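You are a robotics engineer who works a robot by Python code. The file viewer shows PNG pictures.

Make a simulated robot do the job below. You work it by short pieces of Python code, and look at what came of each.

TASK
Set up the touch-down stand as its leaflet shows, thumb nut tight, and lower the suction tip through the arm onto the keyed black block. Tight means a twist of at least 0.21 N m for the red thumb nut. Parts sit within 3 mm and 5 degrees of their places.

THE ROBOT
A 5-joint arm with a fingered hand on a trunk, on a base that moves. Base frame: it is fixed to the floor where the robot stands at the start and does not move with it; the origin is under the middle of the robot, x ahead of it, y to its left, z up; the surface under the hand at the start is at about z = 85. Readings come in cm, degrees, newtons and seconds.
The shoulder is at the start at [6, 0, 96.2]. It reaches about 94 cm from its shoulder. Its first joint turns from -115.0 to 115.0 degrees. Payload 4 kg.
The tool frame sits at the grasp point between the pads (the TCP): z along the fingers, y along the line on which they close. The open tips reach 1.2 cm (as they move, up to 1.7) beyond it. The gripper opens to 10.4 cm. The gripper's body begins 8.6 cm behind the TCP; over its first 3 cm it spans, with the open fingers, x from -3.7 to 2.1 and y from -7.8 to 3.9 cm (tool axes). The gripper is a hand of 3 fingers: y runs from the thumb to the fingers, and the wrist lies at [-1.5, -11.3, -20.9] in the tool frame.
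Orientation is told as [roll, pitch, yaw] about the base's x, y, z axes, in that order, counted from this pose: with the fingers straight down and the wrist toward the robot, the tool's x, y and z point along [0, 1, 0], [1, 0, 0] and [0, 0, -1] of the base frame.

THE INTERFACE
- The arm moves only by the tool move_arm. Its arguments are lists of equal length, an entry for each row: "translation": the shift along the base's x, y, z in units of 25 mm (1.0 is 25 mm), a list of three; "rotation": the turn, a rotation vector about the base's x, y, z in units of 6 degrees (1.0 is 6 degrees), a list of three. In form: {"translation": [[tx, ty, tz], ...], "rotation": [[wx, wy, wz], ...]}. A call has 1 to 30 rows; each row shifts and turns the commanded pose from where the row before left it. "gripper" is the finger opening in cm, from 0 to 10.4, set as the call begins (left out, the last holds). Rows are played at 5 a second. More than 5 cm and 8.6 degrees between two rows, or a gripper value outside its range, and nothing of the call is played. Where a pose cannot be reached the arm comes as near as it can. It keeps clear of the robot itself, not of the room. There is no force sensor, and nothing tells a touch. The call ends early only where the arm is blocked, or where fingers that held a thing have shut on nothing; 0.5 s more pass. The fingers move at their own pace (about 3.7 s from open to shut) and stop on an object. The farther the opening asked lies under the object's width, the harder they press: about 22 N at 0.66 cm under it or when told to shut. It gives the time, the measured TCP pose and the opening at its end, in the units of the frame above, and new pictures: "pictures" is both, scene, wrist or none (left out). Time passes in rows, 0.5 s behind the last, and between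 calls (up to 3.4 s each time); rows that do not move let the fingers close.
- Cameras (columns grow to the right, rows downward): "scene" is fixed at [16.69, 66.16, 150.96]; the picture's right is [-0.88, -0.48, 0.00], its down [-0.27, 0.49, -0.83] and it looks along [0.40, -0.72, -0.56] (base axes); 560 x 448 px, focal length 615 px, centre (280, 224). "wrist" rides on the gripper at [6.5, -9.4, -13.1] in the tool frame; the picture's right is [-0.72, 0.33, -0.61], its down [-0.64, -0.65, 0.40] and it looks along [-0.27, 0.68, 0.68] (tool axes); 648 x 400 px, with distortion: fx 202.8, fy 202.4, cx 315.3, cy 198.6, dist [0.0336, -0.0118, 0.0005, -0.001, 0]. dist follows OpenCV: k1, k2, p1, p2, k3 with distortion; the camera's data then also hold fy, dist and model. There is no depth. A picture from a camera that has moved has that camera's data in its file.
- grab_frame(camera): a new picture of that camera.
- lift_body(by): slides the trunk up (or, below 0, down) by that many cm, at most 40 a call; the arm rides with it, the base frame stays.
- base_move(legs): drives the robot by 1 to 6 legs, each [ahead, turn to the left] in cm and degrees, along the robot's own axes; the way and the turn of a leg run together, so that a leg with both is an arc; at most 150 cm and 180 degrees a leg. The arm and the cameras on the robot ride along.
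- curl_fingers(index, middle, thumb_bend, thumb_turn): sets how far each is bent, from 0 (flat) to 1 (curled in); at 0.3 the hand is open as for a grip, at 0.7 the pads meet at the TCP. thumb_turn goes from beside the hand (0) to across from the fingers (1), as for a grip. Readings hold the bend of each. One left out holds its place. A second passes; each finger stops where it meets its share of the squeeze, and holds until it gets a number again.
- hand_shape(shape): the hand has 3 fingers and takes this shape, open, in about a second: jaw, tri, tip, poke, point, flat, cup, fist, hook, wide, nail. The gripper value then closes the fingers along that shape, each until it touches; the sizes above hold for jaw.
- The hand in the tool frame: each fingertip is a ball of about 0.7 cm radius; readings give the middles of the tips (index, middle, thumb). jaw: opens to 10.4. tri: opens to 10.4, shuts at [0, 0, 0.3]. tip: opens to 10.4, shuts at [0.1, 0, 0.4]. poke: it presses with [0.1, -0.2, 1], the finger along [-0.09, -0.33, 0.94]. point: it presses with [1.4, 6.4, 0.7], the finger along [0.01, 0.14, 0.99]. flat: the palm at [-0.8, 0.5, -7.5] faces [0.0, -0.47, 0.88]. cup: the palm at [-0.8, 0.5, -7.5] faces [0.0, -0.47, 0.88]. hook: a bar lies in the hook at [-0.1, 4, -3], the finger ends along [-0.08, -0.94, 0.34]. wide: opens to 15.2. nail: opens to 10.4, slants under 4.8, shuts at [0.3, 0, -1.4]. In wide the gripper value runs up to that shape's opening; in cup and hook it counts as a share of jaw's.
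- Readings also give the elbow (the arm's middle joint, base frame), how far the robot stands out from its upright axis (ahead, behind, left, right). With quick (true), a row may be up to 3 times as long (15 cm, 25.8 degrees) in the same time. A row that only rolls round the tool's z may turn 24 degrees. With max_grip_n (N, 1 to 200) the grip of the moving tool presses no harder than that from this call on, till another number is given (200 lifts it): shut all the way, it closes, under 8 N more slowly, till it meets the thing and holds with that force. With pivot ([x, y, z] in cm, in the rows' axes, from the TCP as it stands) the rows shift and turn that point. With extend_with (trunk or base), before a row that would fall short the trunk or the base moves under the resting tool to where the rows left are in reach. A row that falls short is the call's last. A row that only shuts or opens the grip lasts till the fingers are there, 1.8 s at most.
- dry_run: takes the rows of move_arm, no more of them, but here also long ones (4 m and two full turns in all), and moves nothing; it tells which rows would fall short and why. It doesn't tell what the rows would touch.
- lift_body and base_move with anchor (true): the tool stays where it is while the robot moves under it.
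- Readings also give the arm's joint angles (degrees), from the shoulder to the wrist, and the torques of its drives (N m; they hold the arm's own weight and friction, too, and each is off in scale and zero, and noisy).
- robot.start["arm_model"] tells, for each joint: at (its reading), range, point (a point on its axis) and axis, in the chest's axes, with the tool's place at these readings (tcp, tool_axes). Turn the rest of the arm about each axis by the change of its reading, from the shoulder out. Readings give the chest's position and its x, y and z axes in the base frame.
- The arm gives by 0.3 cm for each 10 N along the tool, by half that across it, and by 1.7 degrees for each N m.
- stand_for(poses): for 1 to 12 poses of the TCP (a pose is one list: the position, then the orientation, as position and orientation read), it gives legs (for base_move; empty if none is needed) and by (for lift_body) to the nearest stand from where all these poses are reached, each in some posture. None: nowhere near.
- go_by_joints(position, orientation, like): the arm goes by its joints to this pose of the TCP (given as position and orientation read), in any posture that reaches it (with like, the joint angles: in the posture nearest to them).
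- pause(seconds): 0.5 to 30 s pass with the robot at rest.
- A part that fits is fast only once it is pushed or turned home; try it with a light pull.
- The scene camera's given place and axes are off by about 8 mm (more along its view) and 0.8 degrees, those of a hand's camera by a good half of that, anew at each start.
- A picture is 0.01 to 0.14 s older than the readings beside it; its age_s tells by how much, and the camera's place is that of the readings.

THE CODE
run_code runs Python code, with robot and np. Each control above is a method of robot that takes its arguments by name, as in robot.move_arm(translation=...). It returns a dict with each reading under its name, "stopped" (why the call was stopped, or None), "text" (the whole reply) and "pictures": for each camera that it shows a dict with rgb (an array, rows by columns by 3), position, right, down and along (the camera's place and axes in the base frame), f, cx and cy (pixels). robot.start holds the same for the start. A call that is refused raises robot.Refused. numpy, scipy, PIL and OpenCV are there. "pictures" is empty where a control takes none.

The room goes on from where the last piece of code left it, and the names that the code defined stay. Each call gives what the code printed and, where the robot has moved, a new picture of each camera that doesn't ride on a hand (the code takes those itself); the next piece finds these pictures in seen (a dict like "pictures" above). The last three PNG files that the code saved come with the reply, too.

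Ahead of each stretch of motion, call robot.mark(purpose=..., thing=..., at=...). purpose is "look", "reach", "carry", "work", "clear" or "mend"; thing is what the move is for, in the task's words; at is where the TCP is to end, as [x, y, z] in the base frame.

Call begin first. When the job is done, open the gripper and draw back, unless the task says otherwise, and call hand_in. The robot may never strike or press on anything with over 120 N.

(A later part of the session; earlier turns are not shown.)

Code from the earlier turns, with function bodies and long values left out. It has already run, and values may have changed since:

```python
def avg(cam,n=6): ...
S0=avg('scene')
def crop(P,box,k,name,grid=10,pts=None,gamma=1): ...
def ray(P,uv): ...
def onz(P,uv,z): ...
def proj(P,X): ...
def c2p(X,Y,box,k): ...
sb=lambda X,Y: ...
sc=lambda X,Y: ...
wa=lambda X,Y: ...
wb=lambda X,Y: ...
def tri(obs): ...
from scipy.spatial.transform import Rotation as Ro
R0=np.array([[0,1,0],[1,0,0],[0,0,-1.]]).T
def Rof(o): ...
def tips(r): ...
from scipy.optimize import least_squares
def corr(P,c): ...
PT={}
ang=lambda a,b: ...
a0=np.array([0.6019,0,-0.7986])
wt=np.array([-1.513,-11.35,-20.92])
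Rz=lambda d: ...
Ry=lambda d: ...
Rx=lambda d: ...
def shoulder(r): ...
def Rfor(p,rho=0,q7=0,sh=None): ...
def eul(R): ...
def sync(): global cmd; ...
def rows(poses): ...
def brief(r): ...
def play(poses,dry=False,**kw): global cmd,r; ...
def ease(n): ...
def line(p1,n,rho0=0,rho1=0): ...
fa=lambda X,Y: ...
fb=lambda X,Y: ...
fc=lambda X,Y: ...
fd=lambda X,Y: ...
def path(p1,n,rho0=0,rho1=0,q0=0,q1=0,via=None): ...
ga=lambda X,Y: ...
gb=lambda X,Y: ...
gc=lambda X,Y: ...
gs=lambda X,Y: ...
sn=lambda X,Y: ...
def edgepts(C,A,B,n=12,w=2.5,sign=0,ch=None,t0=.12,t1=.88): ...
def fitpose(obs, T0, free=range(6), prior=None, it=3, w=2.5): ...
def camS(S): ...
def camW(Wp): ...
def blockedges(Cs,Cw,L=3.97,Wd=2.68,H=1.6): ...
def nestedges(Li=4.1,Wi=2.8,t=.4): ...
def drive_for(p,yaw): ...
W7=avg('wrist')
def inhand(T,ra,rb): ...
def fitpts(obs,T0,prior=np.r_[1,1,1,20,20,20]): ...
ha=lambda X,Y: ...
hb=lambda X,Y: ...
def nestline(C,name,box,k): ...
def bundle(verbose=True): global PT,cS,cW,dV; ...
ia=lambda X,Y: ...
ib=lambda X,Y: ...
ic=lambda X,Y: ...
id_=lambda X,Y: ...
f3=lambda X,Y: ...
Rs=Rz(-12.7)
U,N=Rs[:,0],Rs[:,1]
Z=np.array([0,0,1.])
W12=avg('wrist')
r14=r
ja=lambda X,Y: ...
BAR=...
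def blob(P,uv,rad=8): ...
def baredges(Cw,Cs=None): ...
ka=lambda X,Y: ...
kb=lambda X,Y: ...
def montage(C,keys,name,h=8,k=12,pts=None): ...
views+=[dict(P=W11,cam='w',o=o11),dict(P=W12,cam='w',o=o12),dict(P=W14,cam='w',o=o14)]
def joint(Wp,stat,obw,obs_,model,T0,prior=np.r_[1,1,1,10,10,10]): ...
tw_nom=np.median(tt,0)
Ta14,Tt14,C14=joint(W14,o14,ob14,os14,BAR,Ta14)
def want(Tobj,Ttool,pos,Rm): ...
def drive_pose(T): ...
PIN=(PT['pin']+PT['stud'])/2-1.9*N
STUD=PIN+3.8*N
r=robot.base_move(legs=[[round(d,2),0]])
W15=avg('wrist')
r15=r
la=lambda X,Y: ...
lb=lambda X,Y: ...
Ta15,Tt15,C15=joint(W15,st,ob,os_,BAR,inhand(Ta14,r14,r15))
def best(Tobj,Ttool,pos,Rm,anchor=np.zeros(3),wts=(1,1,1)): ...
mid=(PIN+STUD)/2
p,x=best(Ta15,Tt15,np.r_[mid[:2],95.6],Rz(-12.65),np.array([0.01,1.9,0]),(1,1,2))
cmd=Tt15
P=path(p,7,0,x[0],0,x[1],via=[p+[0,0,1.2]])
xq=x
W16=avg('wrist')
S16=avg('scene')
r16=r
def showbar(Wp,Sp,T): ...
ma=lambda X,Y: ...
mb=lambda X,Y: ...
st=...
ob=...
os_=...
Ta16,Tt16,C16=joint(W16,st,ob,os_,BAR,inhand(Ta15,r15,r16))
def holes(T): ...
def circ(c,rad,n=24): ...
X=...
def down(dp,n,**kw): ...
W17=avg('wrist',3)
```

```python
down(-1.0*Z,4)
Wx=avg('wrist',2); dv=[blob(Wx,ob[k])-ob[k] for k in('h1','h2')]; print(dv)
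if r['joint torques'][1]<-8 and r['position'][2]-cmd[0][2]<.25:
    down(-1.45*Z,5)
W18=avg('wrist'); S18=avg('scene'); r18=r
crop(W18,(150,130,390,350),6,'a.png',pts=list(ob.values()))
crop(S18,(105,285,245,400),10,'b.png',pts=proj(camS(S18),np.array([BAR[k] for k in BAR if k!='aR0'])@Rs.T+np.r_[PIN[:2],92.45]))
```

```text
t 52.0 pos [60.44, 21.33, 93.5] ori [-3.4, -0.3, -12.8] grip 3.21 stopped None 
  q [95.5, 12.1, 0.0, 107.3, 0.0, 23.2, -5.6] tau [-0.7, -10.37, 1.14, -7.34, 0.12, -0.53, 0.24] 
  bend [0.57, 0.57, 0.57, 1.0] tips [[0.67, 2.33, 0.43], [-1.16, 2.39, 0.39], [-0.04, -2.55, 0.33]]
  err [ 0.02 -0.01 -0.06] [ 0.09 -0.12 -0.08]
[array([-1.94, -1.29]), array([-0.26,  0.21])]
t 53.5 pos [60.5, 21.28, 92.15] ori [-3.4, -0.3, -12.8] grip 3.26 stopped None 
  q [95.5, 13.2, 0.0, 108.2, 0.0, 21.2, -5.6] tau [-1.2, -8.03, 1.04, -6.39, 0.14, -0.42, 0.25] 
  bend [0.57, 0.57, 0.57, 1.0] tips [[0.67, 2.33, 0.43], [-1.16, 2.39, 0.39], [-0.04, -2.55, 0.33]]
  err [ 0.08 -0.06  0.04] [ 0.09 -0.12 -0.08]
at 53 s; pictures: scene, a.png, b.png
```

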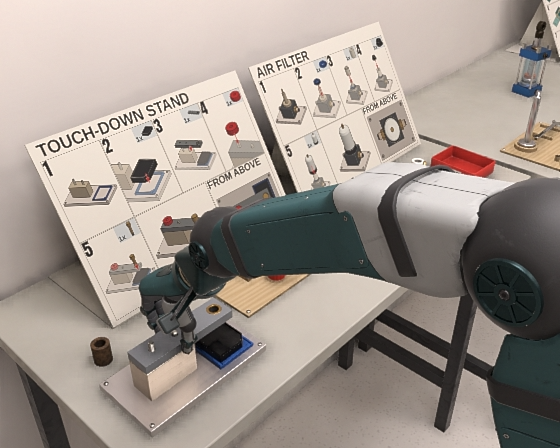

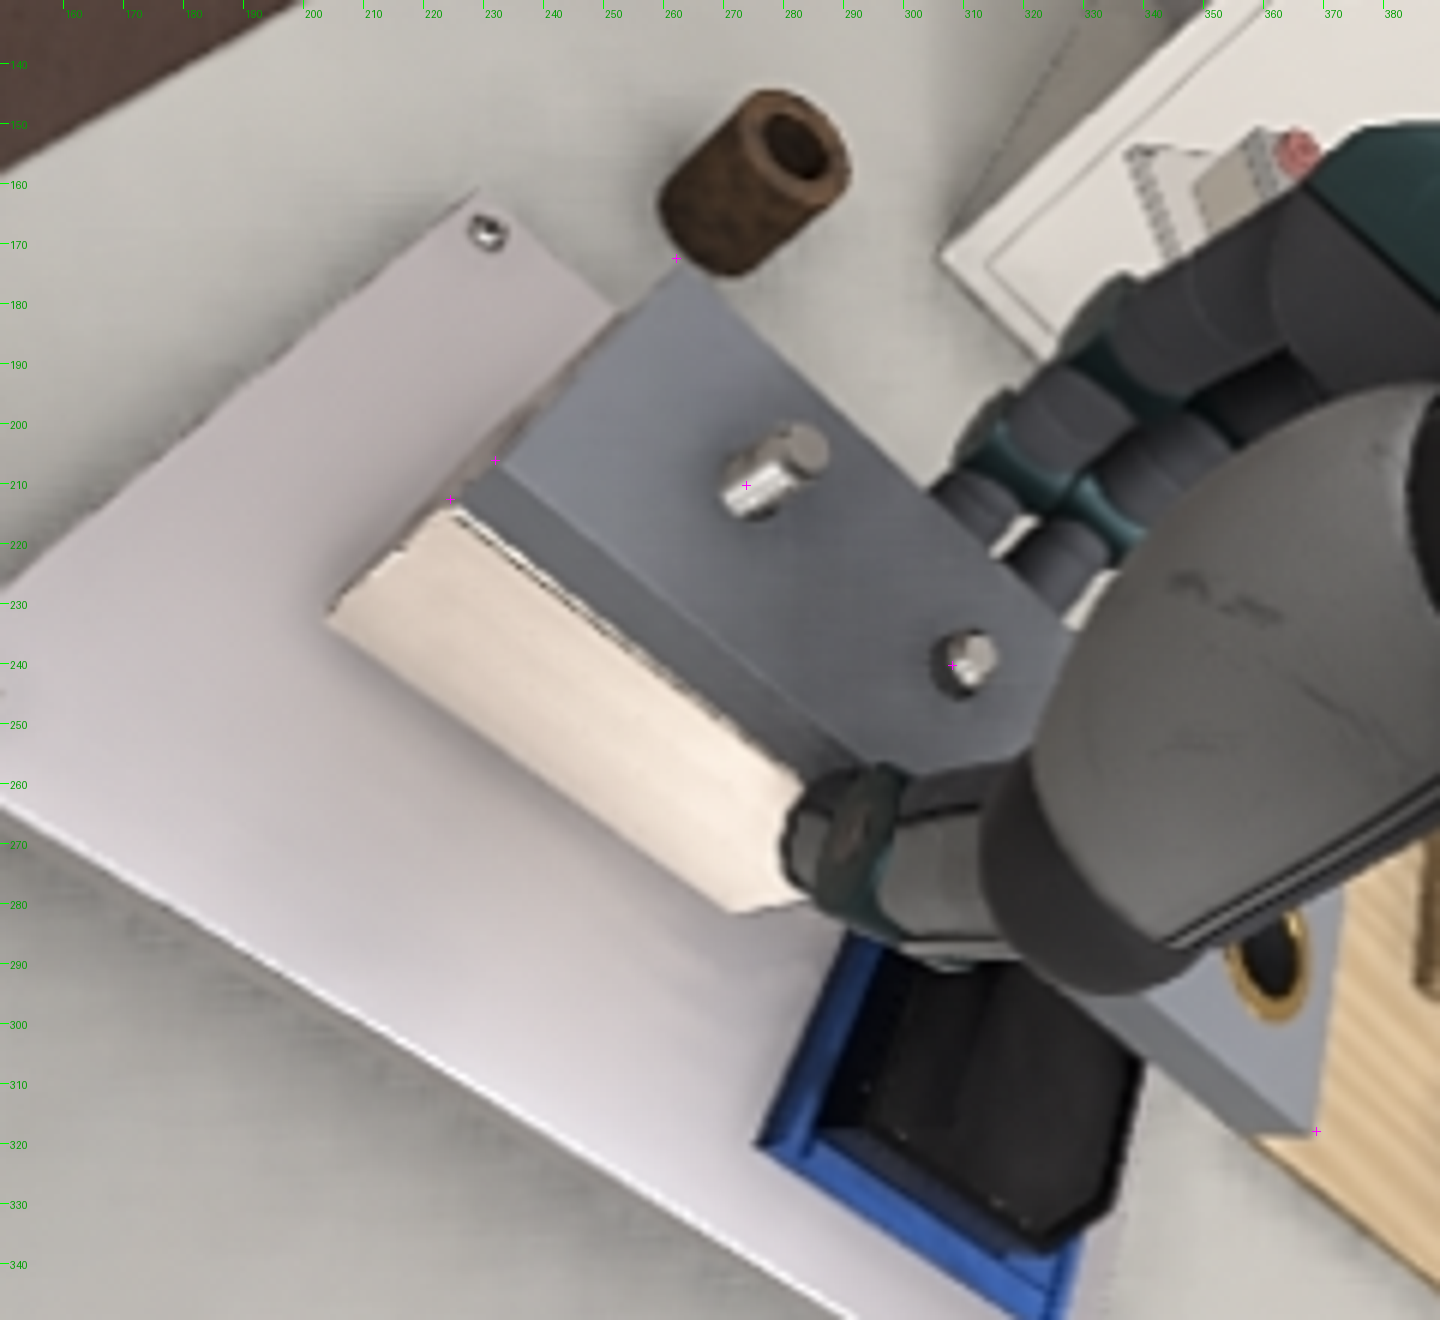

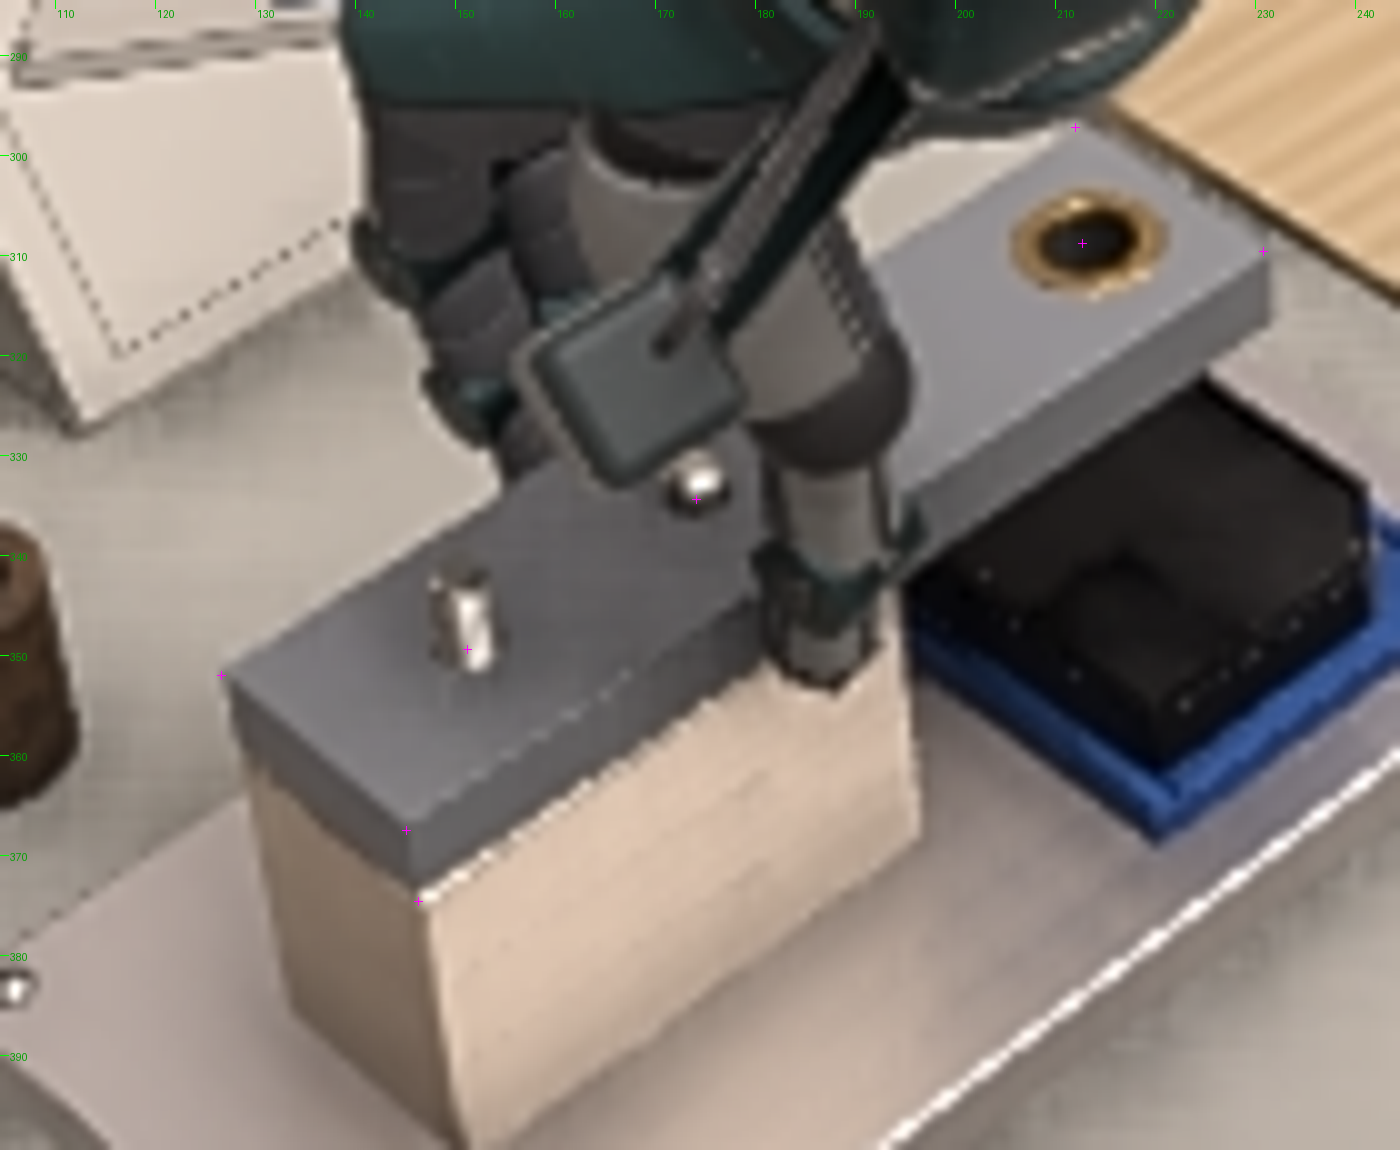

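```python
def rq(psi,beta=0):
    # wrist pitch and roll that give a pinch line at yaw psi to the arm's plane, the finger side lower by beta
    def f(x):
        y=(Ry(x[0])@Ro.from_rotvec(a0*np.radians(x[1])).as_matrix()@R0)[:,1]
        return [np.degrees(np.arctan2(y[1],y[0]))-psi,np.degrees(-np.arcsin(y[2]))-beta]
    return least_squares(f,[0,-psi*1.2]).x
for ps in(10,20,30,35,40,45): 
    x=rq(ps); Rt=Ry(x[0])@Ro.from_rotvec(a0*np.radians(x[1])).as_matrix()@R0; print(ps,x,np.degrees(np.arccos(-Rt[2,2])),Rt@tw_nom,Rt@wt)
NUT=PT['nut'].copy()
crop(W12,(262,280,325,348),14,'c.png',pts=proj(views[8]['C'],np.r_[circ(NUT,1.65),circ(NUT,.45,12),circ(NUT-[0,0,1.6],1.65)]))
robot.mark(purpose='clear',thing='arm',at=[60.4,21.3,96])
play([cmd]*2,gripper=5.4)
robot.mark(purpose='reach',thing='red thumb nut',at=[59.2,-3.9,87.0])
x=rq(28); H1=NUT+[0,2.5,8]
P=path(H1,15,xq[0],x[0],xq[1],x[1],via=[cmd[0]+[0,0,5],cmd[0]+[0,0,6.5],H1+[0,5,2]]); print(np.array([p for p,_ in P]).T); play(P,dry=True); play(P); xq=x
r=robot.hand_shape(shape='tip'); brief(r)
W19=avg('wrist'); S19=avg('scene'); r19=r
crop(W19,(150,130,420,380),5,'a.png',pts=proj(camW(W19),np.r_[tips(r),[NUT]]))
crop(S19,(200,170,340,300),9,'b.png',pts=proj(camS(S19),tips(r)))
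```

```text
10 [ -0.67 -12.56] 7.637006909613258 [-10.64   6.28  12.07] [-11.4   -0.71  20.94]
20 [ -2.83 -25.36] 15.921623931098653 [-12.13   5.89  10.78] [-12.13   0.14  20.53]
30 [ -7.02 -38.76] 25.794547109100556 [-13.82   5.17   8.96] [-13.7    1.03  19.49]
35 [-10.28 -45.91] 31.853030614258625 [-14.73   4.67   7.71] [-14.89   1.48  18.57]
40 [-14.78 -53.6 ] 39.22921237390027 [-15.65   4.05   6.07] [-16.45   1.94  17.16]
45 [-21.34 -62.31] 48.91138175541653 [-16.53   3.26   3.77] [-18.47   2.42  14.89]
t 54.8 pos [60.48, 21.2, 92.14] ori [-3.4, -0.3, -12.8] grip 5.36 stopped None 
  q [95.5, 13.2, 0.0, 108.3, 0.0, 21.1, -5.7] tau [-1.33, -9.19, 1.4, -6.19, 0.14, -0.41, 0.31] 
  bend [0.49, 0.49, 0.49, 1.0] tips [[0.5, 3.33, 0.3], [-1.04, 3.38, 0.34], [0.04, -3.48, 0.25]]
  err [ 0.06 -0.14  0.03] [ 0.09 -0.12 -0.08]
[[60.42 60.42 60.41 60.4  60.36 60.27 60.13 59.94 59.73 59.52 59.37 59.27 59.22 59.21 59.21]
 [21.34 21.33 21.28 21.05 20.42 19.1  16.9  13.86 10.27  6.64  3.46  1.07 -0.43 -1.2  -1.43]
 [92.33 92.94 93.83 94.86 95.84 96.62 97.1  97.25 97.1  96.73 96.25 95.78 95.39 95.13 95.05]]
15 rows 3.661749555370264 2.260457935359784 would fall short: row 13, 14 (row 13: joint 1 at its end (1 is at the shoulder); short by 1.3 cm and 1.0 degrees; no clear posture reaches the last pose from here; with extend_with the robot looks for a place from which the rows are in reach)
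fingertips at the last pose, as now bent (base frame): [[62.6, -1.6, 94.5], [62.4, -3.1, 95.1], [55.7, -1.2, 94.8]]
t 57.8 pos [59.44, 0.7, 95.36] ori [-22.1, -0.4, -7.8] grip 5.36 stopped None 
  q [112.3, 21.5, 0.0, 92.7, 0.0, 23.2, -33.7] tau [-0.33, -11.87, 1.41, -6.57, 0.15, -0.56, 0.24] 
  bend [0.49, 0.49, 0.49, 1.0] tips [[0.5, 3.33, 0.3], [-1.04, 3.38, 0.34], [0.04, -3.48, 0.25]]
  err [0.23 2.13 0.31] [ 1.52 -0.4  -0.17]
t 58.7 pos [59.44, 0.66, 95.33] ori [-22.1, -0.4, -7.8] grip 10.07 stopped None 
  q [112.3, 21.5, 0.0, 92.7, 0.0, 23.2, -33.7] tau [-1.24, -11.36, 1.32, -6.59, 0.08, -0.42, 0.28] 
  bend [0.31, 0.91, 0.3, 0.97] tips [[0.2, 5.74, 0.31], [-0.94, -0.41, -4.27], [-0.01, -5.91, 0.19]]
at 59 s; pictures: scene, c.png, a.png, b.png
```

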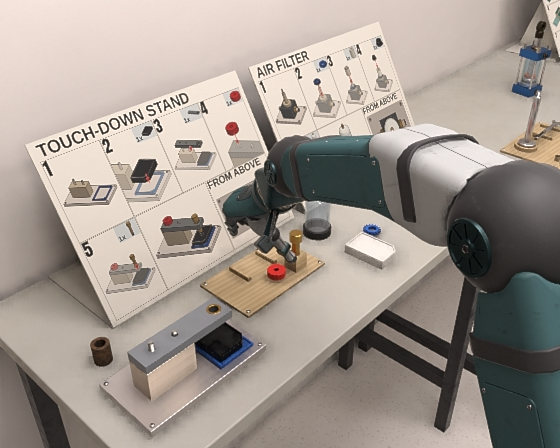

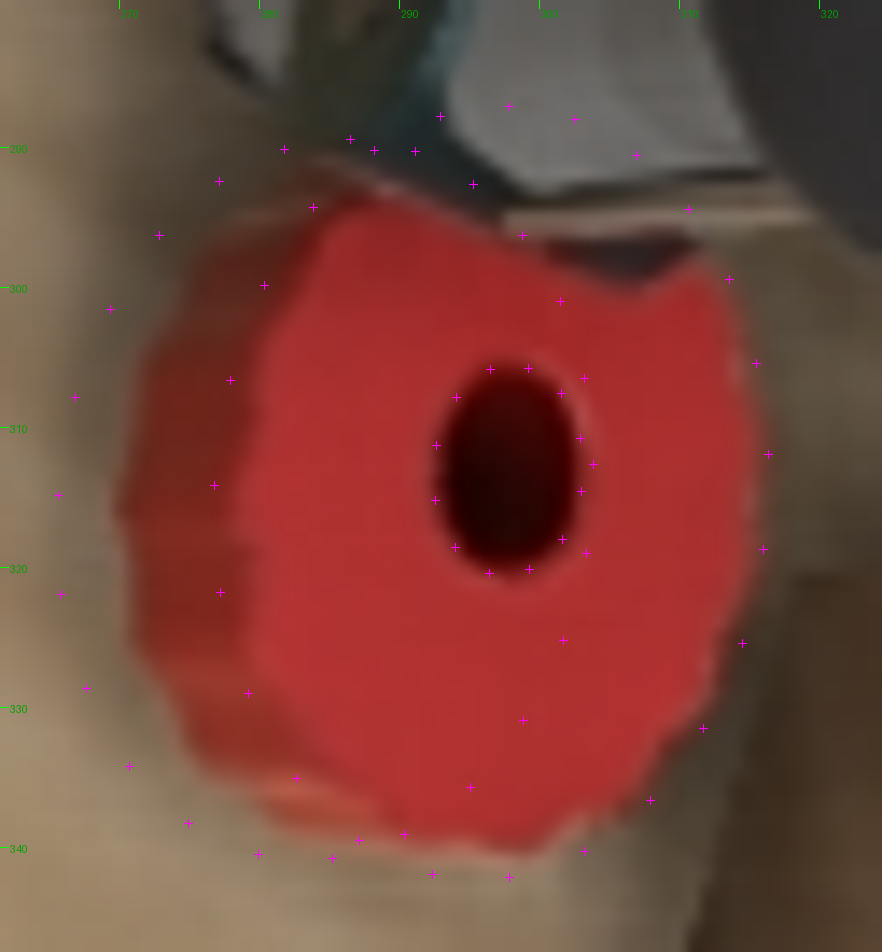

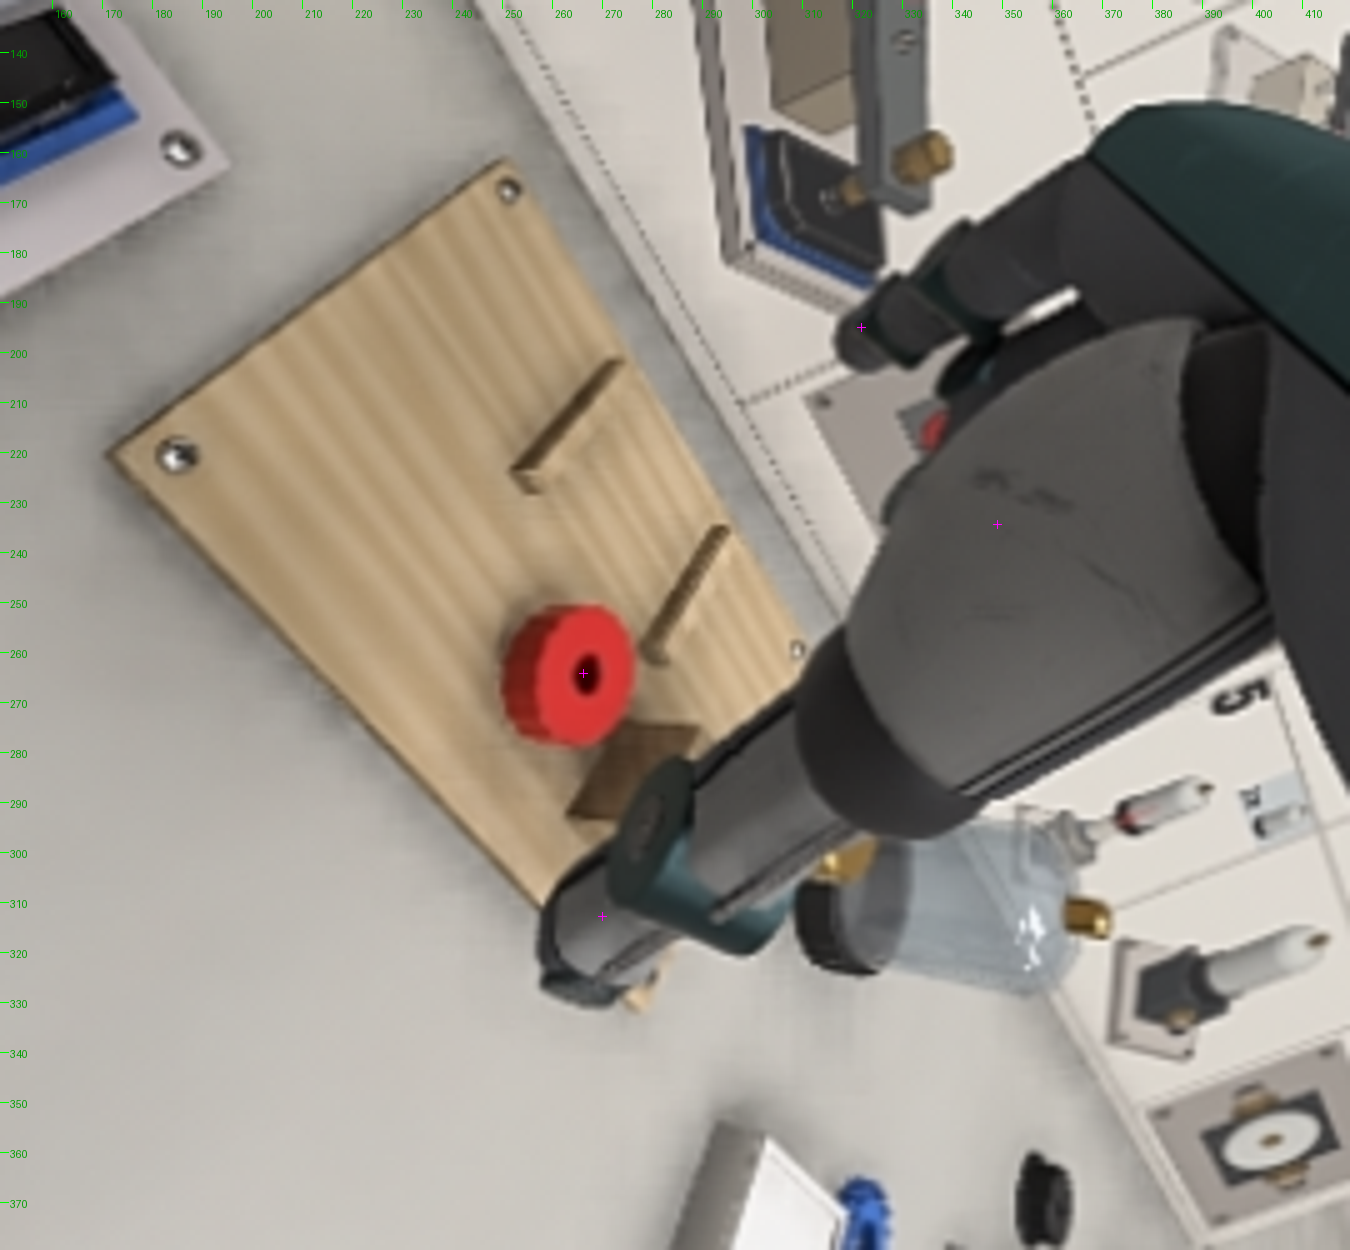

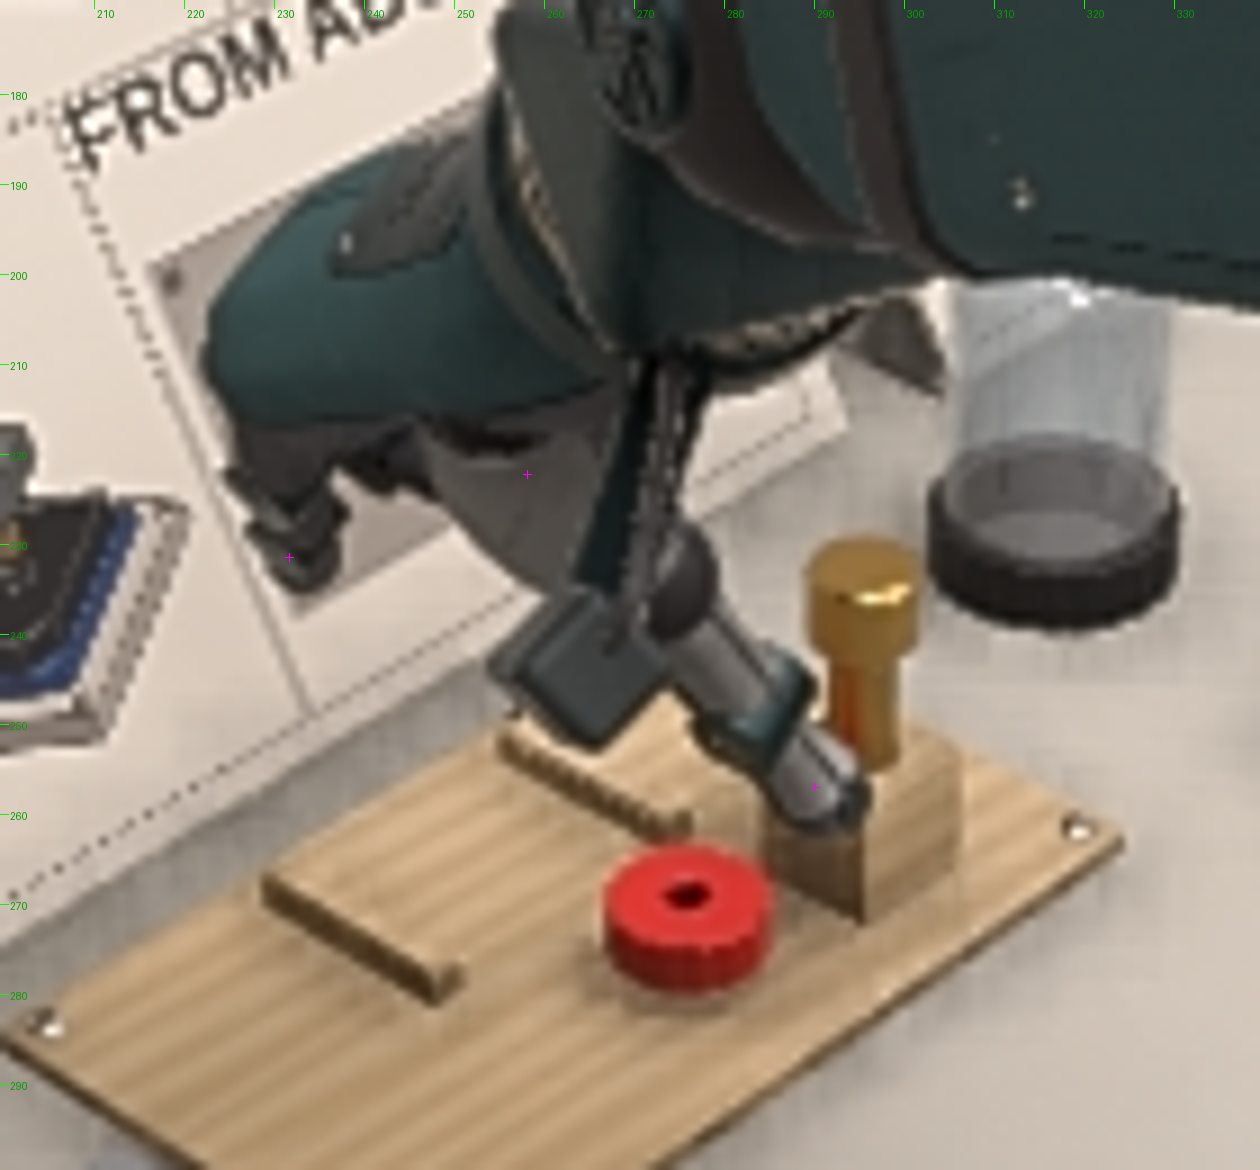

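```python
r=robot.base_move(legs=[[-7.0,0]]); brief(r); sync()
PINCH=np.array([0.08,-0.03,0.35])
def tcp_for(c,x):
    p=np.array(c,float)
    for i in range(4): p=c-Rfor(p,*x)@PINCH
    return p
def safe(P,**kw):
    T,Wv=rows(P); t=robot.dry_run(translation=T,rotation=Wv)['text']
    if 'every row is in reach' not in t: raise Exception(t)
    play(P,**kw)
x=rq(25); p=tcp_for(np.r_[NUT[:2],88.8],x)
P=path(p,11,-5.2,x[0],-33.7,x[1],via=[p+[0,.3,6]]); safe(P,gripper=4.4); xq=x
W20=avg('wrist'); S20=avg('scene'); r20=r
crop(W20,(150,130,420,380),5,'a.png',pts=proj(camW(W20),np.r_[tips(r),[NUT,PT['wA'],PT['wB']]]))
crop(S20,(220,200,330,300),11,'b.png',pts=proj(camS(S20),tips(r)))
print((tips(r)-NUT)@Rs)
```

```text
t 60.1 pos [57.98, -6.19, 95.44] ori [-22.1, -0.4, -7.8] grip 9.65 stopped None 
  q [112.3, 21.5, 0.0, 92.7, 0.0, 23.2, -33.7] tau [-1.09, -11.8, 1.55, -6.39, 0.11, -0.49, 0.3] 
  bend [0.31, 0.93, 0.33, 0.99] tips [[0.2, 5.74, 0.31], [-0.83, -0.38, -4.71], [-0.05, -6.0, 0.21]]
t 62.8 pos [59.12, -3.85, 89.17] ori [-20.6, 0.2, -6.8] grip 4.43 stopped None 
  q [110.0, 25.6, 0.0, 96.9, 0.0, 16.1, -32.0] tau [-1.31, -12.3, 1.31, -5.86, 0.1, -0.48, 0.27] 
  bend [0.53, 0.93, 0.54, 1.0] tips [[0.05, 2.9, 0.39], [-0.83, -0.38, -4.71], [-0.01, -2.95, 0.3]]
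  err [-0.12  0.04  0.01] [-0.02  0.2   0.14]
[[ 2.79  0.27  1.73]
 [-0.56  0.9   6.82]
 [-3.03 -0.36  1.86]]
at 63 s; pictures: scene, a.png, b.png
```

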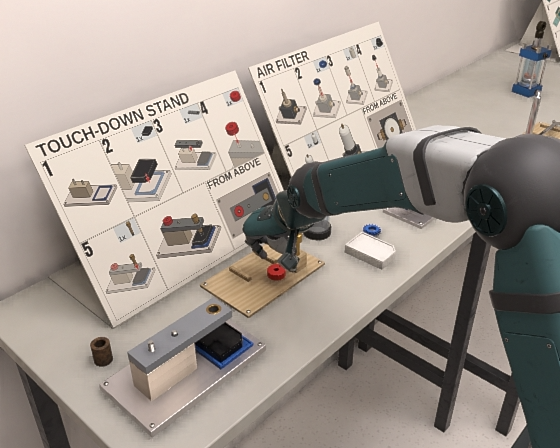

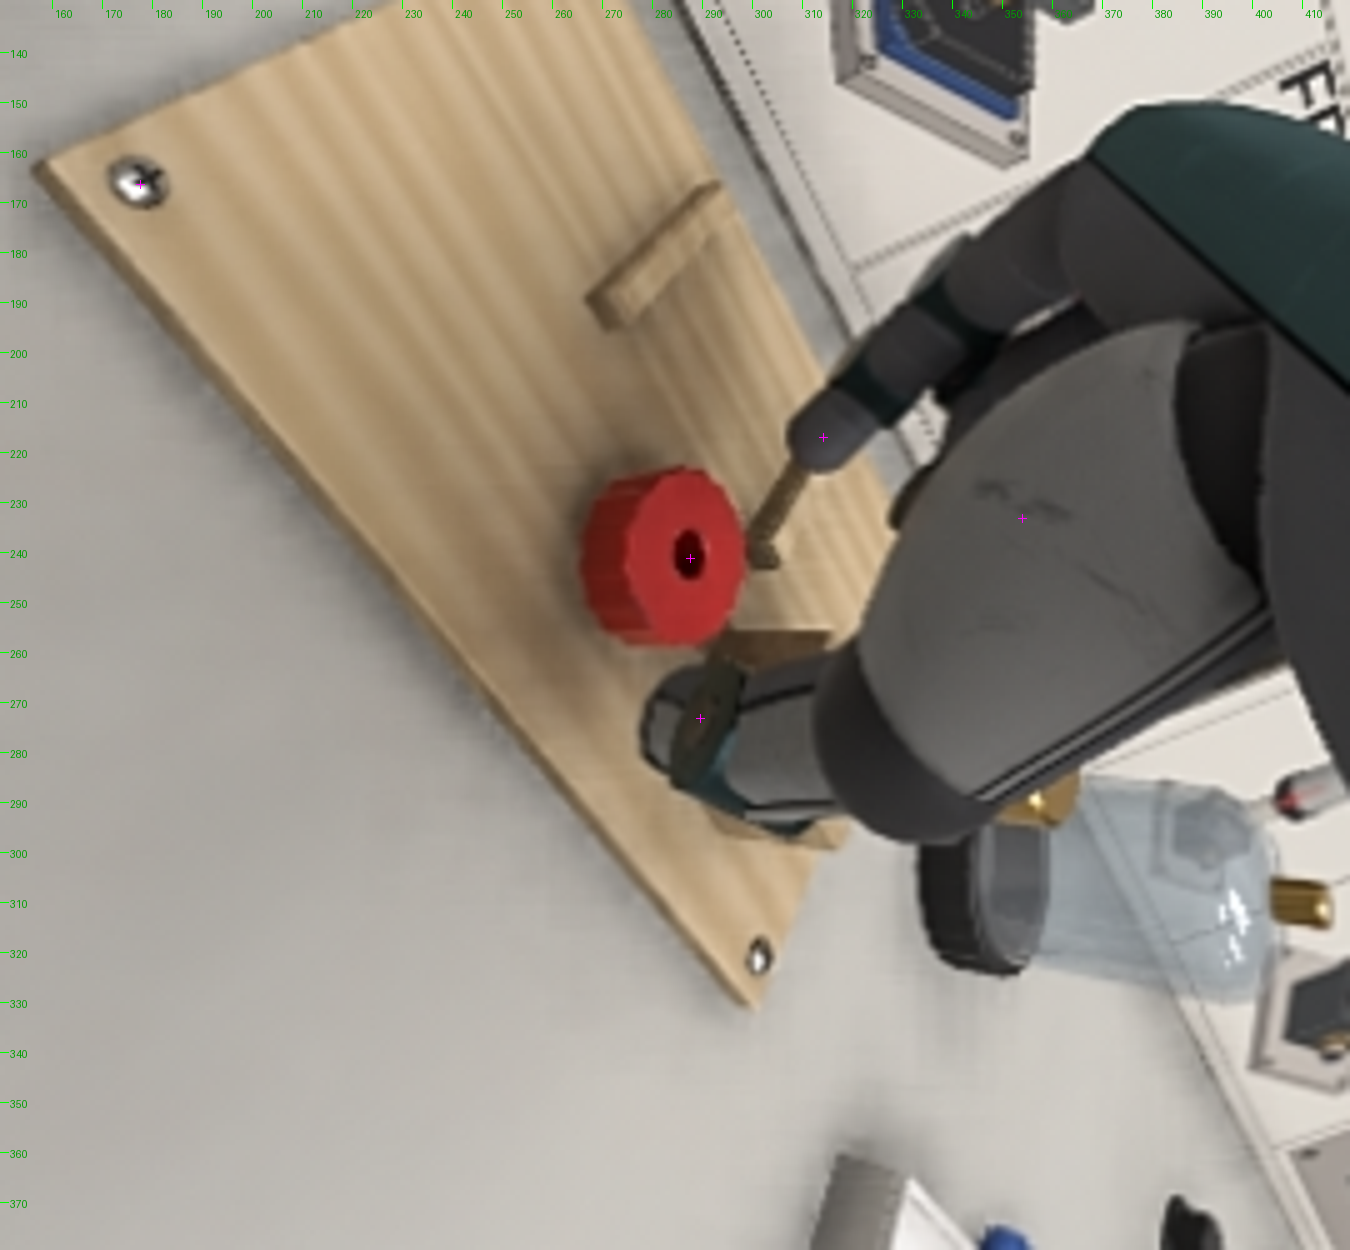

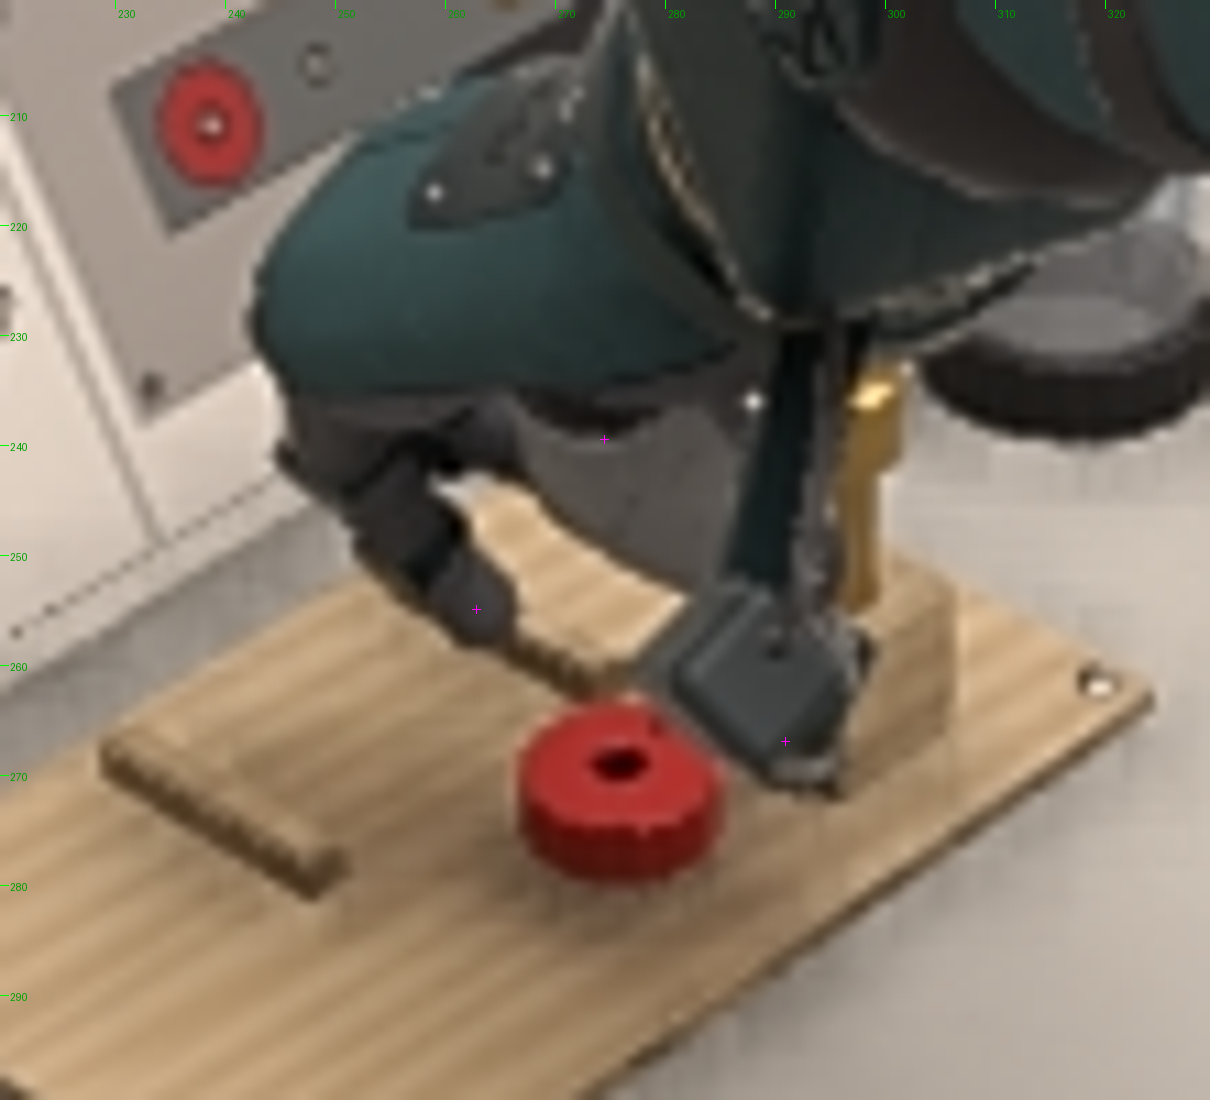

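```python
down(.07*U+.02*N-2.3*Z,5)
print((tips(r)-NUT)@Rs)
play([cmd]*3,gripper=1.9,max_grip_n=10)
print((tips(r)-NUT)@Rs)
W21=avg('wrist'); r21=r
crop(W21,(260,195,340,290),11,'a.png',pts=proj(camW(W21),np.r_[tips(r),[NUT]]))
```

```text
t 64.2 pos [59.17, -3.81, 86.74] ori [-20.5, 0.2, -6.6] grip 4.43 stopped None 
  q [109.9, 27.6, 0.0, 97.9, 0.0, 13.0, -32.0] tau [-1.17, -12.4, 1.08, -5.71, 0.14, -0.46, 0.3] 
  bend [0.53, 0.93, 0.54, 1.0] tips [[0.05, 2.9, 0.39], [-0.83, -0.38, -4.71], [-0.01, -2.95, 0.3]]
  err [-0.15  0.07 -0.12] [0.08 0.2  0.3 ]
[[ 2.83  0.33 -0.7 ]
 [-0.52  0.94  4.4 ]
 [-2.99 -0.32 -0.57]]
t 65.7 pos [59.17, -3.8, 86.75] ori [-20.5, 0.1, -6.6] grip 2.73 stopped None 
  q [109.9, 27.6, 0.0, 97.9, 0.0, 13.0, -32.0] tau [-1.05, -12.59, 1.54, -6.42, 0.16, -0.5, 0.25] 
  bend [0.6, 0.98, 0.6, 1.0] tips [[0.01, 2.0, 0.39], [-0.93, -0.44, -5.49], [-0.03, -2.15, 0.27]]
  err [-0.15  0.08 -0.11] [0.08 0.1  0.3 ]
[[ 1.94  0.21 -0.67]
 [-0.61  1.12  5.17]
 [-2.19 -0.23 -0.54]]
at 66 s; pictures: scene, a.png
```

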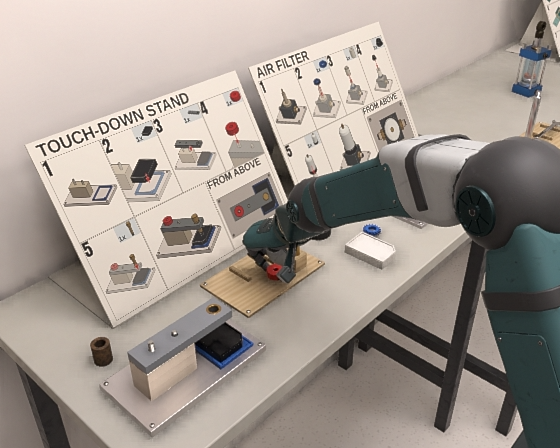

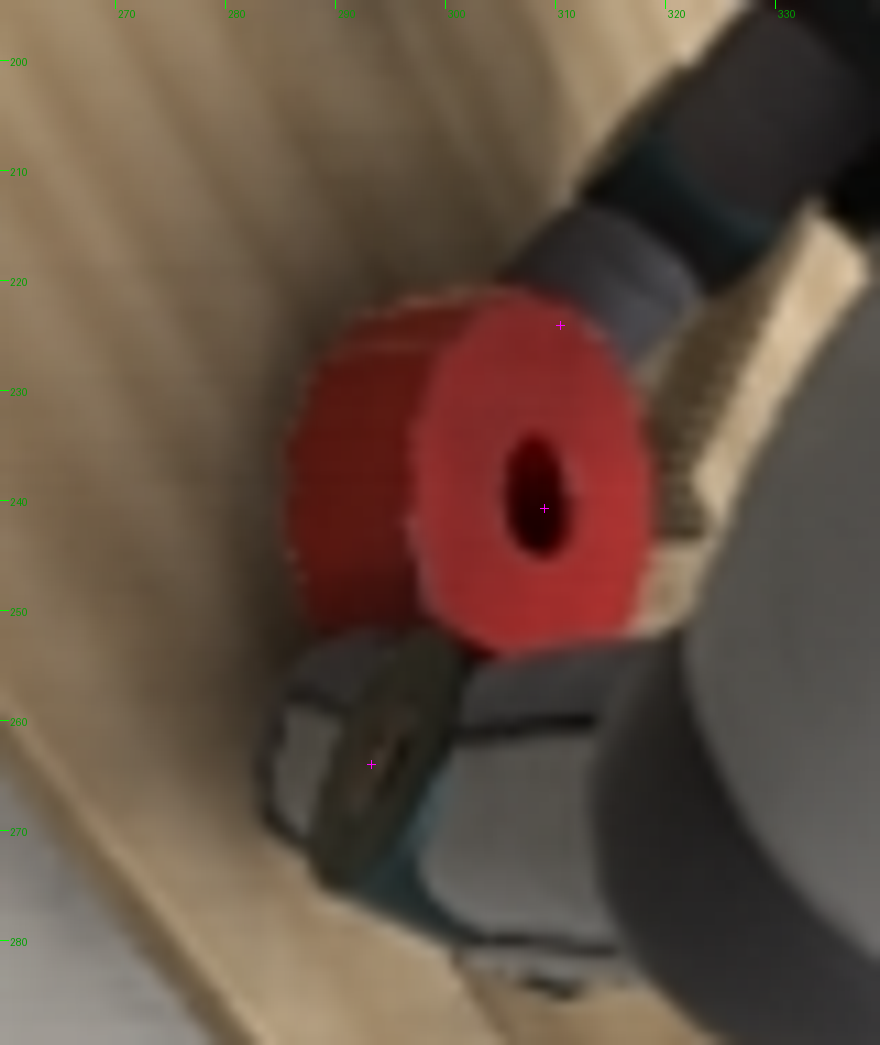

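```python
robot.mark(purpose='carry',thing='red thumb nut',at=[61.2,25.1,94.0])
off=cmd[0]-tcp_for(np.r_[NUT[:2],86.45],xq); print(off)
cmd=(cmd[0]+[-.08,.04,-.06],cmd[1])
PINCH=np.array([0.0,-0.06,0.33])
p=tcp_for(np.r_[STUD[:2],95.35],xq)
P=path(p,22,xq[0],xq[0],xq[1],xq[1],via=[cmd[0]+[0,0,8],cmd[0]+[0,2,14],p+[0,-3,4],p+[0,0,3]]); print(np.array([p for p,_ in P]).T); safe(P)
W22=avg('wrist'); S22=avg('scene'); r22=r
BP={k:np.r_[PIN[:2],92.45]+Rs@np.array(BAR[k]) for k in BAR}
crop(W22,(200,150,400,340),7,'a.png',pts=proj(camW(W22),np.array([PT[k] for k in('sA','sB','sC','pB0','pC0','bush','stud','pin')]+[BP[k] for k in('aL','aLf','aR','h3')])))
crop(S22,(100,285,220,390),11,'b.png',pts=proj(camS(S22),np.r_[tips(r),[np.r_[STUD[:2],95.95]]]))
```

```text
[0.07 0.   0.05]
[[59.24 59.24 59.24 59.25 59.27 59.31 59.4  59.54 59.73 59.96 60.22 60.48 60.71 60.9  61.04 61.12 61.17 61.19 61.2  61.2  61.2  61.2 ]
 [-3.84 -3.83 -3.79 -3.63 -3.25 -2.48 -1.17  0.82  3.48  6.73 10.31 13.92 17.23 20.01 22.1  23.53 24.38 24.83 25.02 25.08 25.09 25.09]
 [87.   87.6  88.56 89.82 91.3  92.89 94.46 95.9  97.1  98.   98.57 98.82 98.8  98.57 98.19 97.72 97.22 96.73 96.3  95.95 95.73 95.66]]
t 70.3 pos [61.27, 24.92, 95.64] ori [-20.5, -0.1, 20.7] grip 2.73 stopped None 
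  q [82.4, 9.6, 0.0, 108.2, 0.0, 20.6, -31.8] tau [-1.03, -8.41, 0.84, -7.15, 0.2, -0.49, 0.25] 
  bend [0.6, 1.0, 0.6, 1.0] tips [[0.01, 2.0, 0.39], [-0.83, -0.17, -5.91], [-0.03, -2.15, 0.27]]
  err [ 0.07 -0.17 -0.02] [ 0.08 -0.1  -0.01]
at 70 s; pictures: scene, a.png, b.png
```

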